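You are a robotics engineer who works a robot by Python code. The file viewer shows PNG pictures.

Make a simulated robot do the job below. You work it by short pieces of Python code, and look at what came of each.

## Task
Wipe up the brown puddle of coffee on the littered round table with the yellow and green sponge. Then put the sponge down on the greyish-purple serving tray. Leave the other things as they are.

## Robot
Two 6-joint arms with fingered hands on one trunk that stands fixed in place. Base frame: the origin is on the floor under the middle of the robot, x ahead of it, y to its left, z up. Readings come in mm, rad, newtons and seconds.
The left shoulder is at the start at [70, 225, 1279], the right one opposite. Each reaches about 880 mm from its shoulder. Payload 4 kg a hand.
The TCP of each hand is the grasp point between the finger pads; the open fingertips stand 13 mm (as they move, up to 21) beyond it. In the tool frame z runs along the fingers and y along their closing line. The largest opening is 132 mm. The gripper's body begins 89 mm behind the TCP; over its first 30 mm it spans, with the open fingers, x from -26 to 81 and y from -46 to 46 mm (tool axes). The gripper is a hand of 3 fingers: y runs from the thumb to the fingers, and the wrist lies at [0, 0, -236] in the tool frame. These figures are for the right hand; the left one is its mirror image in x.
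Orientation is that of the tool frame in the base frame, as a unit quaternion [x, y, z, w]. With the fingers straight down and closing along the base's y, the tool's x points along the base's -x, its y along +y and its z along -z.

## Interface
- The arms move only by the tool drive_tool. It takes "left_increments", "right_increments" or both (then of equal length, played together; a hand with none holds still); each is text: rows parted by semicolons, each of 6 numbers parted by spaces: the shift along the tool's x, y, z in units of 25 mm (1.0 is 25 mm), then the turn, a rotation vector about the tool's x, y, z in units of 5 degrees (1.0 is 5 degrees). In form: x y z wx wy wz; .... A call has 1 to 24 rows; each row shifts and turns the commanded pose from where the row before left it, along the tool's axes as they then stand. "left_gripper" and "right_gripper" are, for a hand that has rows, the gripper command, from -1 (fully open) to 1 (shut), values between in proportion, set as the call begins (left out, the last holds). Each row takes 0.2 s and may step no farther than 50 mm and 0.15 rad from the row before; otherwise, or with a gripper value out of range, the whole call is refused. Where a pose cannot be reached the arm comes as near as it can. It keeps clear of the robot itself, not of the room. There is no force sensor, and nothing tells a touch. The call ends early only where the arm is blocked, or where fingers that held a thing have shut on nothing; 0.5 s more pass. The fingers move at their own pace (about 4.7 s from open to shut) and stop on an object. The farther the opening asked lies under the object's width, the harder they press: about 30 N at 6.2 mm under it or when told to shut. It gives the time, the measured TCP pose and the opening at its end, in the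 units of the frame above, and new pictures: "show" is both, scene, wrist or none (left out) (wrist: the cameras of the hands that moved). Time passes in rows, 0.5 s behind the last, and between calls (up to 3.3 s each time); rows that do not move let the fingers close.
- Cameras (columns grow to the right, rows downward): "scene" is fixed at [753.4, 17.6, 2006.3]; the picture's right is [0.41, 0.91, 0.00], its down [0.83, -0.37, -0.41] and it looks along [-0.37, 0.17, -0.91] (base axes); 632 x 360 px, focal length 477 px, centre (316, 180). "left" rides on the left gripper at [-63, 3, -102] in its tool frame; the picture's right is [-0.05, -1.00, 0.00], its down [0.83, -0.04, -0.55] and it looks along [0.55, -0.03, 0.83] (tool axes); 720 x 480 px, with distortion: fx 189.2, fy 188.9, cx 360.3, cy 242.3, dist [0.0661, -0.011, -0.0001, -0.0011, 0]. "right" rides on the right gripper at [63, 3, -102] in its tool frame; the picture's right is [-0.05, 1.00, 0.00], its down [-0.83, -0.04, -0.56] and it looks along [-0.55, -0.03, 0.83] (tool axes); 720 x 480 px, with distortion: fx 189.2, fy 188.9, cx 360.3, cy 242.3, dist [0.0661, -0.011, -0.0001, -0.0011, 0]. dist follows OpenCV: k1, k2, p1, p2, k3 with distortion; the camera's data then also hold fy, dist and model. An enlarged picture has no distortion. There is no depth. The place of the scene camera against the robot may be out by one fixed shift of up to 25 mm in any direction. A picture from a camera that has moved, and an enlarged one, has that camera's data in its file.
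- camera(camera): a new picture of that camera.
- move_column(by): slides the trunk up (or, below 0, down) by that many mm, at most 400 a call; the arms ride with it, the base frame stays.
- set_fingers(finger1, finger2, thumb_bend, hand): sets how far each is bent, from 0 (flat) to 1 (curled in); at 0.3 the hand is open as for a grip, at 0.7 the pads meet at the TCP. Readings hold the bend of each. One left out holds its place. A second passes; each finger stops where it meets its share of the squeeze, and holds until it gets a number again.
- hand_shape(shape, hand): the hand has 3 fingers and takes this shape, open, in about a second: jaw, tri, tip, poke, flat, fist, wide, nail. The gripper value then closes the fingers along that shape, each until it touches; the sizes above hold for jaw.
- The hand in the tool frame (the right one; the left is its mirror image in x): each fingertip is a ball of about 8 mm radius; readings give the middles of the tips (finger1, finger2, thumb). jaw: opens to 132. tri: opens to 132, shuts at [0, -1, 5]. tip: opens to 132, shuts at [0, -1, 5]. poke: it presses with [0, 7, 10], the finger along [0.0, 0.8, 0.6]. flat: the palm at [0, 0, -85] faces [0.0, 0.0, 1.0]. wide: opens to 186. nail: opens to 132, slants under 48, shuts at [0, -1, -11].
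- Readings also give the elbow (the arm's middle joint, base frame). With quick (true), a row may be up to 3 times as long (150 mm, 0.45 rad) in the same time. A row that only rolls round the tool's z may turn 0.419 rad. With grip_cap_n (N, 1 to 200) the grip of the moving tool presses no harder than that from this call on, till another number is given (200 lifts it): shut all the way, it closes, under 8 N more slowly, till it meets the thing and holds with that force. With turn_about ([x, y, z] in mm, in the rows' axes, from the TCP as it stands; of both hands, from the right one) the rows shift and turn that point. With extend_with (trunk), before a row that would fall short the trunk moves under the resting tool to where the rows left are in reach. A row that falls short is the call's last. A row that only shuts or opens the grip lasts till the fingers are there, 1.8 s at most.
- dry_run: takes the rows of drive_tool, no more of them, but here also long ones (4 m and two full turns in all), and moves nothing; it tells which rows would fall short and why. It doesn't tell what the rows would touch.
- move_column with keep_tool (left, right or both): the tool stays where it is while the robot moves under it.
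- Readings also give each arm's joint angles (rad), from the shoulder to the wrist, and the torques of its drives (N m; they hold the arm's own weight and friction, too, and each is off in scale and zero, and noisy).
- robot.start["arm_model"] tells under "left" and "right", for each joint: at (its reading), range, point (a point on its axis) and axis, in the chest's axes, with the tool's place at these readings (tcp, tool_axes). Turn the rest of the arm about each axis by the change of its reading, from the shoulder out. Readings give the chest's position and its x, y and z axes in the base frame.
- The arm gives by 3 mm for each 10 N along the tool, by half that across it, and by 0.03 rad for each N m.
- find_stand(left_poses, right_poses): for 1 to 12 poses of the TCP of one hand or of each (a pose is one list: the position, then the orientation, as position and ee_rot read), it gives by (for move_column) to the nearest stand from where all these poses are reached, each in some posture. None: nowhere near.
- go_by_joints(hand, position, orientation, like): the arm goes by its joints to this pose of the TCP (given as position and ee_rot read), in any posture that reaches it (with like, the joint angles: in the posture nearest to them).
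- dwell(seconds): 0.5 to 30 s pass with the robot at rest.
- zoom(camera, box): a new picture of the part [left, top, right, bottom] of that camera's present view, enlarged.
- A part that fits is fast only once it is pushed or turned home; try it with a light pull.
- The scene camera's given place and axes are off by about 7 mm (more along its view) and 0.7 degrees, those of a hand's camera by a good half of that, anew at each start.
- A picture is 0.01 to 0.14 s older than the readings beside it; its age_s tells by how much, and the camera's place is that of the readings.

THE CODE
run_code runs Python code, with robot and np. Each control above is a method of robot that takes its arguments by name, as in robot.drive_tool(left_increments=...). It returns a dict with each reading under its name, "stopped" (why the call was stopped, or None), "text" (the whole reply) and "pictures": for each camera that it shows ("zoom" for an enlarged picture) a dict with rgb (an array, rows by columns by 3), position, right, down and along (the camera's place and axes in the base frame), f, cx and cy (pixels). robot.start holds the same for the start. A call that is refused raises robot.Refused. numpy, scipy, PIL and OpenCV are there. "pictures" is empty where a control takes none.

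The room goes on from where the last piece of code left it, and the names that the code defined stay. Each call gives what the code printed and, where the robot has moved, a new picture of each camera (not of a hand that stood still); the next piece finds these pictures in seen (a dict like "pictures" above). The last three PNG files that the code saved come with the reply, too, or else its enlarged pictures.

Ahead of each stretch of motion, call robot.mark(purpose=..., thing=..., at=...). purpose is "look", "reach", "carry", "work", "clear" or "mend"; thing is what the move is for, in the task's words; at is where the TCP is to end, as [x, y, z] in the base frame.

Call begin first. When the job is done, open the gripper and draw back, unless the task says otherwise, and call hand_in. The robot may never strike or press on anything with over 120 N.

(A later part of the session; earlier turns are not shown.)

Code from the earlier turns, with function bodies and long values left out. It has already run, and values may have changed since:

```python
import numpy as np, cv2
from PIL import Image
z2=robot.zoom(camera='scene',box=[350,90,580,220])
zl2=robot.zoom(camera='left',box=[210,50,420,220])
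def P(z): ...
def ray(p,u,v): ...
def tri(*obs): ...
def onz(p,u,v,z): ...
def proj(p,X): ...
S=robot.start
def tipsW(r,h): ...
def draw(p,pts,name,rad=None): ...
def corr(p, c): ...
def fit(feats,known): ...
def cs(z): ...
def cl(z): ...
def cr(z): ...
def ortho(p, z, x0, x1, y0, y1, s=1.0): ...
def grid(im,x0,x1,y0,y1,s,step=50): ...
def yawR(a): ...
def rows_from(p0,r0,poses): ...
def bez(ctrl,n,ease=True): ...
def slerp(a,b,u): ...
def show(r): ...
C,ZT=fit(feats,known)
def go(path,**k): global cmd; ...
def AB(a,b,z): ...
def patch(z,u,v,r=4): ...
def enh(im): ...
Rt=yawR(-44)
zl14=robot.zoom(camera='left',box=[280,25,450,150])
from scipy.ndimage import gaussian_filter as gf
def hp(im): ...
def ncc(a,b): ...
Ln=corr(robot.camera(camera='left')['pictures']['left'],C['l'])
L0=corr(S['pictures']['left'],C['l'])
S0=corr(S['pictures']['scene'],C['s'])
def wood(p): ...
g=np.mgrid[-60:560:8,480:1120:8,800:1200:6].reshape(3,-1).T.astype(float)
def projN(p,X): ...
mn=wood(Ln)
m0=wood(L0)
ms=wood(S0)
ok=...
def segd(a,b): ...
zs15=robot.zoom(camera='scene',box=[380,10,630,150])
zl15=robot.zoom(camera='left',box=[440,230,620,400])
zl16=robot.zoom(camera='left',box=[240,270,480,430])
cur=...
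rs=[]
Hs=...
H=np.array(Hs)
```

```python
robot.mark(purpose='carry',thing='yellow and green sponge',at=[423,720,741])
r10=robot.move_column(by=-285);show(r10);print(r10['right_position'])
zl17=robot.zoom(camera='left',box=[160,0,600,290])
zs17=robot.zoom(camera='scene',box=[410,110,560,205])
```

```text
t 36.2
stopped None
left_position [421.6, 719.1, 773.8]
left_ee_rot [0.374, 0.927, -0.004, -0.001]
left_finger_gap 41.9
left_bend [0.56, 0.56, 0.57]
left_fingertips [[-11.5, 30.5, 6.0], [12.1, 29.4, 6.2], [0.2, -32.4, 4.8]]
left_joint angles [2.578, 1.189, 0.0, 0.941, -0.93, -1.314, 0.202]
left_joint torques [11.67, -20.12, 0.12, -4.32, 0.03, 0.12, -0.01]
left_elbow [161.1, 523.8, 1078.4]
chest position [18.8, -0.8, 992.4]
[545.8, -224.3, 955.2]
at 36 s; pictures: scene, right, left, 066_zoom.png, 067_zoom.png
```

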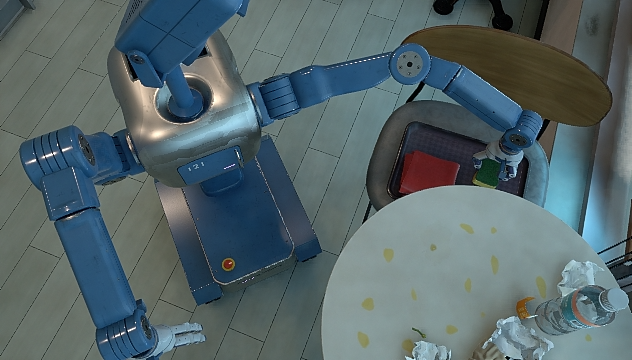

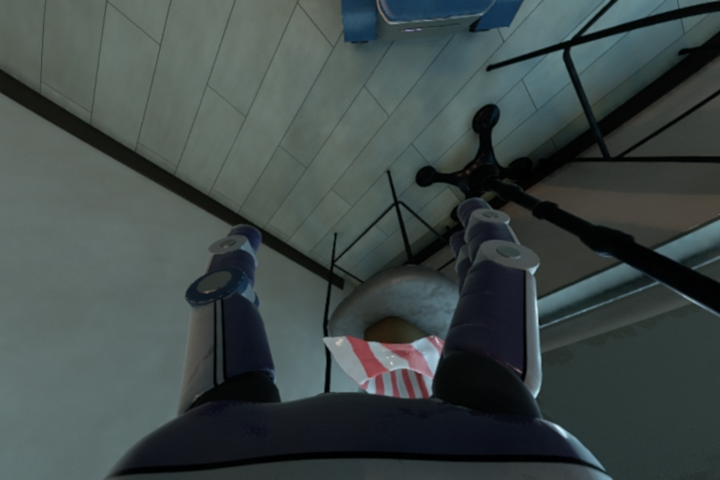

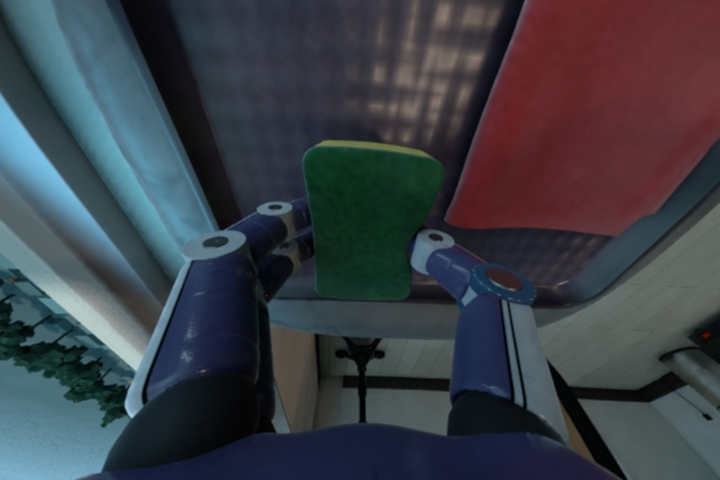

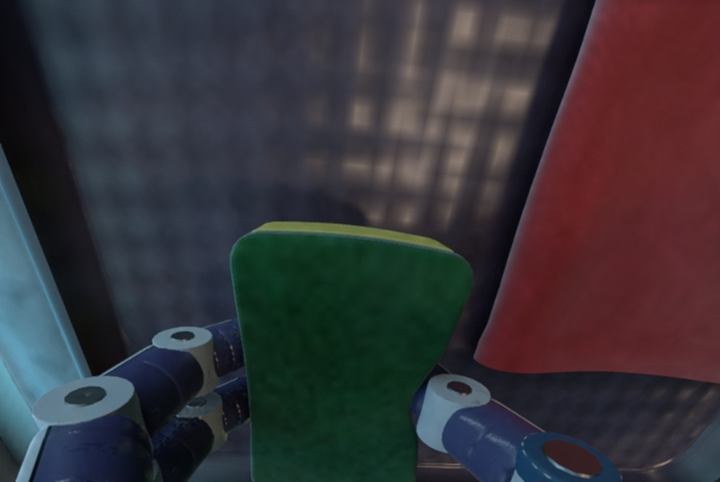

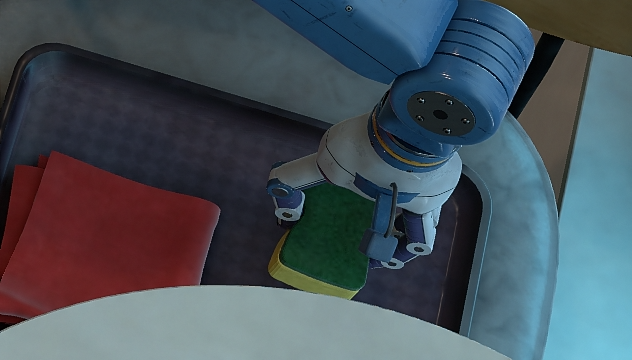

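```python
for z in range(704,738,2):
    b1=(465,515,705,760)
    print(z,round(ncc(hp(ortho(cl(zl17),z,*b1)),hp(ortho(cl(zl2),z,*b1))),2),round(ncc(hp(ortho(cl(zl17),z,*(490,530,690,740))),hp(ortho(cl(zl14),z,*(490,530,690,740)))),2))
print(tri((cs(z2),301,207),(cl(zl2),336,290),(cl(zl17),475,360)))
bb=(330,600,600,880)
Image.fromarray(np.hstack([grid(cv2.convertScaleAbs(ortho(p,720,*bb,2.4),alpha=2),*bb,2.4) for p in (cl(zl2),corr(seen['left'],C['l']))])).save('a.png')
```

```text
704 0.35 0.6
706 0.36 0.65
708 0.38 0.7
710 0.4 0.75
712 0.41 0.78
714 0.42 0.8
716 0.44 0.8
718 0.45 0.8
720 0.45 0.77
722 0.46 0.74
724 0.44 0.69
726 0.43 0.64
728 0.41 0.57
730 0.39 0.49
732 0.36 0.39
734 0.33 0.3
736 0.3 0.2
(array([356.8, 674.4, 722.8]), [3.2, 0.1, 3.1])
at 36 s; pictures: a.png
```

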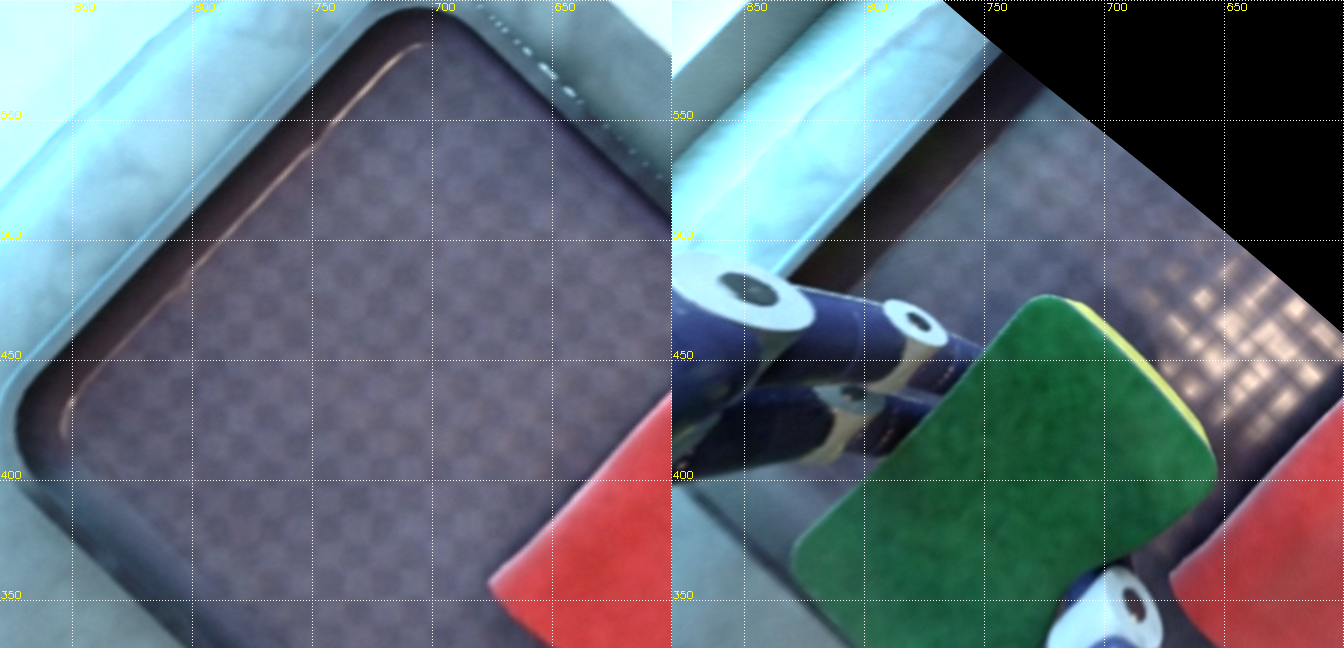

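```python
cmd=(np.array(r10['left_position']),Rt)
D=np.array([425,723,738.5])
robot.mark(purpose='carry',thing='yellow and green sponge',at=D.tolist())
pts,u=bez([cmd[0],D],5)
r11=go([(p,Rt) for p in pts]);show(r11)
zl18=robot.zoom(camera='left',box=[220,90,540,310])
zs18=robot.zoom(camera='scene',box=[435,135,545,200])
```

```text
t 37.6
stopped None
left_position [425.2, 723.4, 737.7]
left_ee_rot [0.374, 0.927, -0.004, -0.001]
left_finger_gap 41.9
left_bend [0.56, 0.56, 0.57]
left_fingertips [[-11.5, 30.5, 6.0], [12.1, 29.4, 6.2], [0.2, -32.4, 4.8]]
left_joint angles [2.405, 1.159, 0.0, 0.89, -0.792, -1.223, 0.143]
left_joint torques [12.55, -16.23, -0.45, -4.22, -0.07, 0.09, 0.1]
left_elbow [179.4, 522.4, 1070.4]
chest position [18.9, -0.7, 992.3]
at 38 s; pictures: scene, left, 070_zoom.png, 071_zoom.png
```

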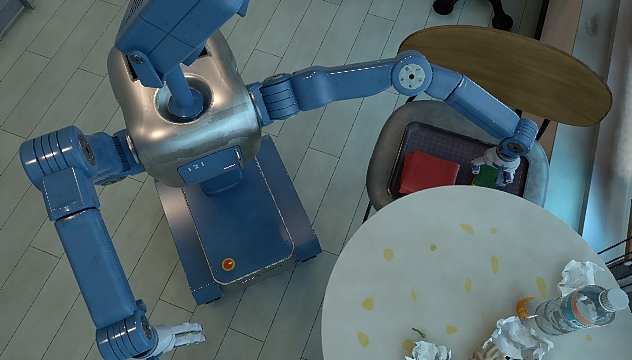

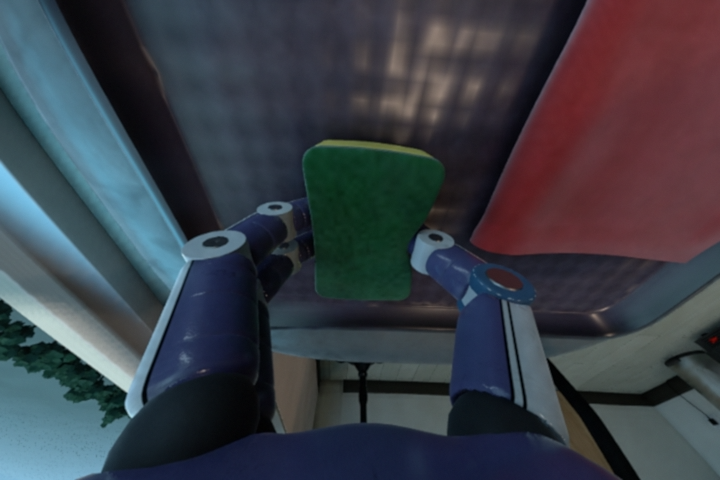

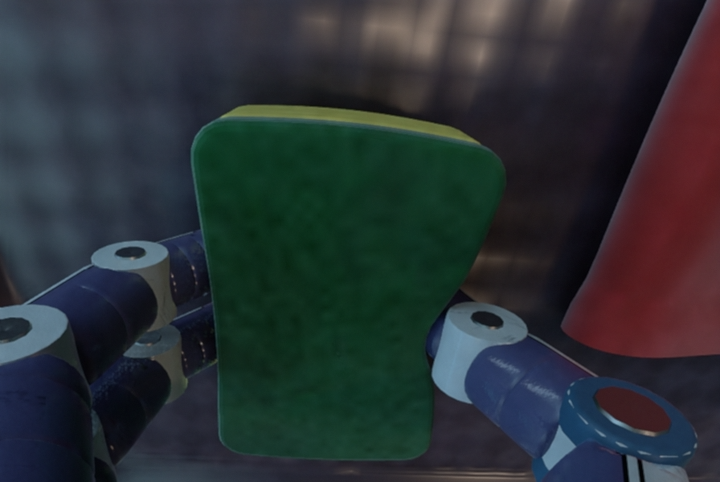

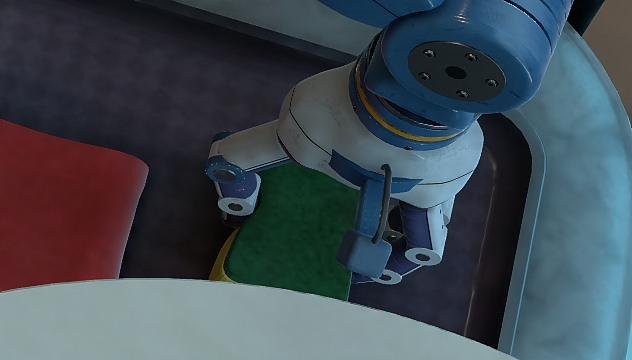

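```python
zl19=robot.zoom(camera='left',box=[160,0,600,290])
def gm(z):
    im=P(z)['rgb'].astype(int);m=(im[...,1]-im[...,0]>18)&(im[...,1]-im[...,2]>6);m[:200]=0;m[:,:215]=0;m[:,500:]=0
    v,u_=np.nonzero(m);return m.sum(),u_.mean().round(2),v.mean().round(2),[int(np.nonzero(m[:,c])[0].min()) for c in (270,350,430)]
print(gm(zl17),gm(zl19))
for z in range(704,730,2):
    b1=(470,505,700,750)
    print(z,round(ncc(hp(ortho(cl(zl17),z,*b1)),hp(ortho(cl(zl19),z,*b1))),3),round(ncc(hp(ortho(cl(zl19),z,*b1)),hp(ortho(cl(zl2),z,*b1))),3))
```

```text
(np.int64(47257), np.float64(340.13), np.float64(349.16), [230, 235, 247]) (np.int64(47324), np.float64(340.46), np.float64(349.41), [230, 235, 247])
704 0.125 0.216
706 0.124 0.247
708 0.125 0.274
710 0.128 0.313
712 0.122 0.343
714 0.131 0.376
716 0.127 0.399
718 0.118 0.418
720 0.12 0.435
722 0.115 0.441
724 0.118 0.45
726 0.116 0.454
728 0.116 0.441
at 38 s; pictures: 073_zoom.png
```

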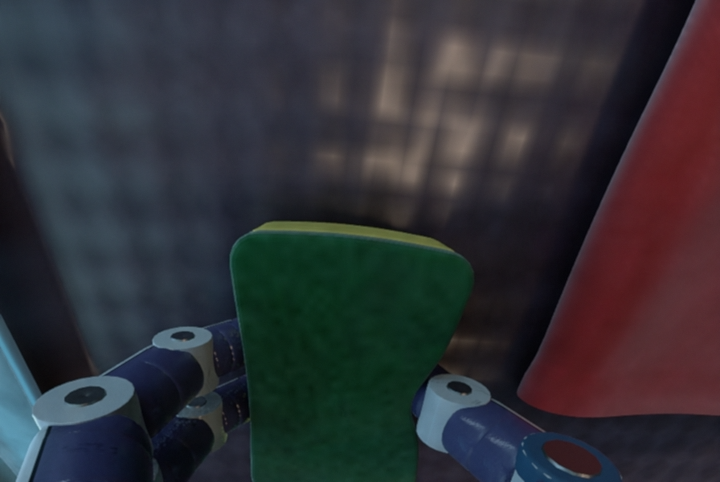

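```python
def period(p,b,z=720):
    g=ortho(p,z,*b,2).astype(float).mean(2);g=(gf(g,1.5)-gf(g,10))/gf(g,10)
    w=np.outer(np.hanning(g.shape[0]),np.hanning(g.shape[1]));F=np.abs(np.fft.fftshift(np.fft.fft2(g*w,(4096,4096))))
    f=np.fft.fftshift(np.fft.fftfreq(4096,.5));FX,FY=np.meshgrid(f,f,indexing='ij');r=np.hypot(FX,FY);an=np.degrees(np.arctan2(FY,FX));out=[]
    for a in (0,45,90,135):
        m=(r>1/26)&(r<1/9)&(abs(an-a)<12);i=np.argmax(F*m);out.append((round(1/r.flat[i],2),round(an.flat[i],1),round(F.flat[i]/w.sum()*1000,1)))
    return [tuple(map(float,o)) for o in out]
b1=(462,530,680,765)
print('far',period(cl(zl2),(400,520,660,770)));print('mid',period(cl(zl14),(480,550,660,740)))
print('near',period(corr(seen['left'],C['l']),b1));print('near10',period(cl(zl17),(470,525,690,760)))
```

```text
far [(11.64, 0.0, 1.9), (16.45, 47.0, 14.4), (11.51, 89.7, 2.2), (16.35, 137.3, 13.7)]
mid [(19.5, -0.5, 2.0), (16.17, 47.2, 18.7), (11.79, 102.0, 1.6), (16.45, 136.3, 16.8)]
near [(15.56, -11.4, 7.9), (16.62, 48.3, 19.9), (25.72, 78.4, 3.8), (15.76, 140.3, 24.8)]
near10 [(25.04, 12.0, 4.6), (16.44, 47.6, 21.4), (25.92, 91.5, 4.3), (16.04, 139.4, 19.7)]
at 38 s; pictures: none, as the robot has not moved
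```

```python
D2=cmd[0]-[0,0,2.2];U=np.array([415,708,920.])
robot.mark(purpose='clear',thing='yellow and green sponge',at=U.tolist())
r12=go([(D2,Rt)]*6,left_gripper=-0.33);show(r12)
if r12['left_finger_gap']>72:
    pts,u=bez([D2,D2+[0,0,110],U],8)
    r13=go([(p,Rt) for p in pts],left_gripper=-1);show(r13)
zl20=robot.zoom(camera='left',box=[200,20,560,260])
zs20=robot.zoom(camera='scene',box=[380,105,560,210])
zs21=robot.zoom(camera='scene',box=[316,180,632,360])
```

```text
t 38.8
stopped None
left_position [425.2, 724.7, 736.1]
left_ee_rot [0.374, 0.927, -0.004, -0.001]
left_finger_gap 87.3
left_bend [0.44, 0.43, 0.43]
left_fingertips [[-12.4, 52.3, 5.3], [11.7, 52.3, 5.7], [0.2, -53.3, 4.2]]
left_joint angles [2.4, 1.161, 0.0, 0.89, -0.787, -1.218, 0.14]
left_joint torques [12.17, -16.56, -0.18, -4.59, 0.04, 0.04, 0.06]
left_elbow [175.8, 520.3, 1068.6]
chest position [18.8, -0.8, 992.3]
t 40.9
stopped None
left_position [415.1, 708.6, 919.4]
left_ee_rot [0.374, 0.927, -0.003, 0.001]
left_finger_gap 131.4
left_bend [0.3, 0.3, 0.3]
left_fingertips [[-11.9, 74.2, 6.3], [12.0, 74.3, 5.2], [-0.8, -75.0, 4.6]]
left_joint angles [2.81, 1.068, 0.0, 0.855, -0.967, -1.613, 0.188]
left_joint torques [11.76, -20.68, 0.19, -3.07, -0.02, 0.06, 0.11]
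left_elbow [149.5, 507.4, 1130.6]
chest position [18.8, -0.8, 992.3]
at 41 s; pictures: scene, left, 076_zoom.png, 077_zoom.png, 078_zoom.png
```

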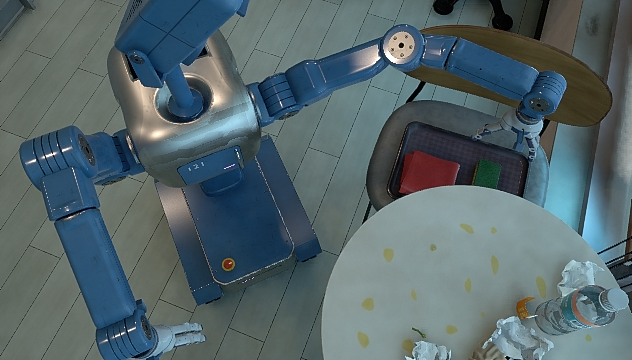

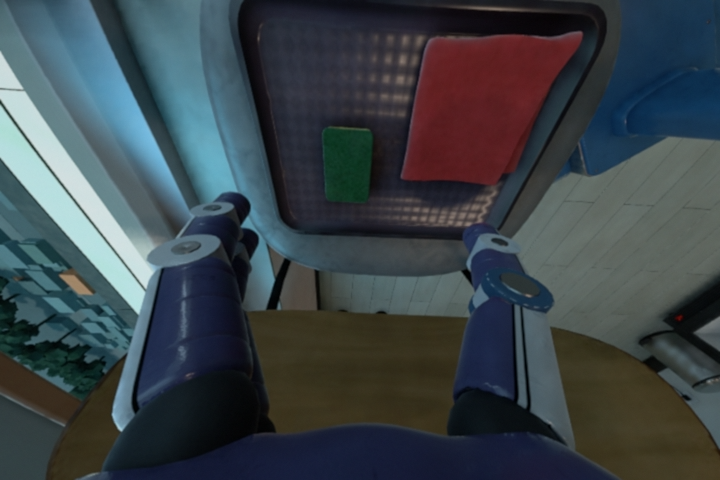

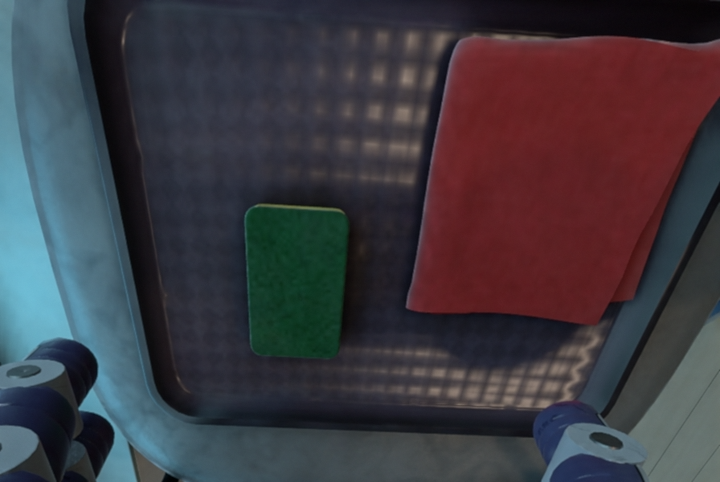

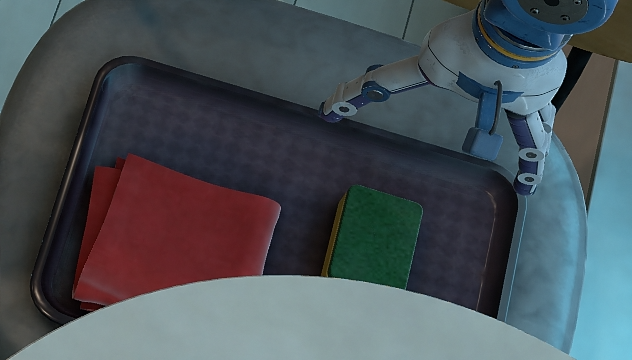

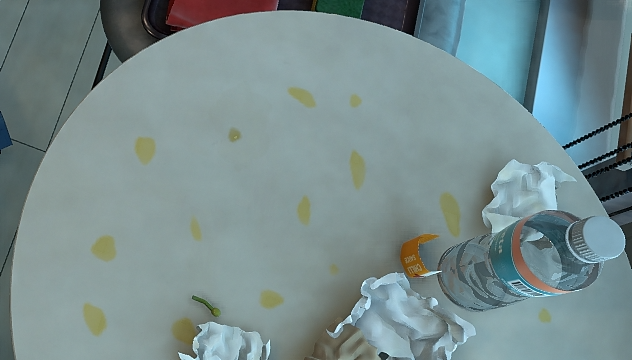

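```python
zs22=robot.zoom(camera='scene',box=[390,215,496,275])
```

```text
at 41 s; pictures: 080_zoom.png
```

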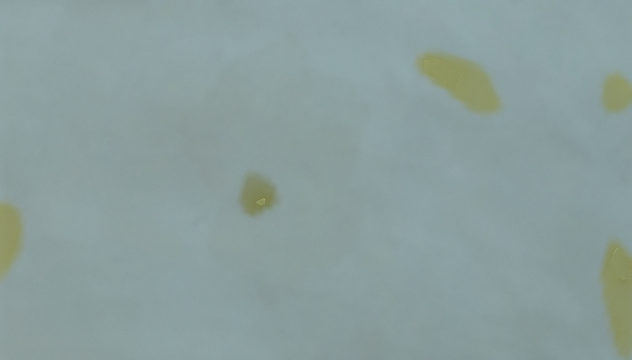

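Request:
hand_in()

```text
Handed in.
```

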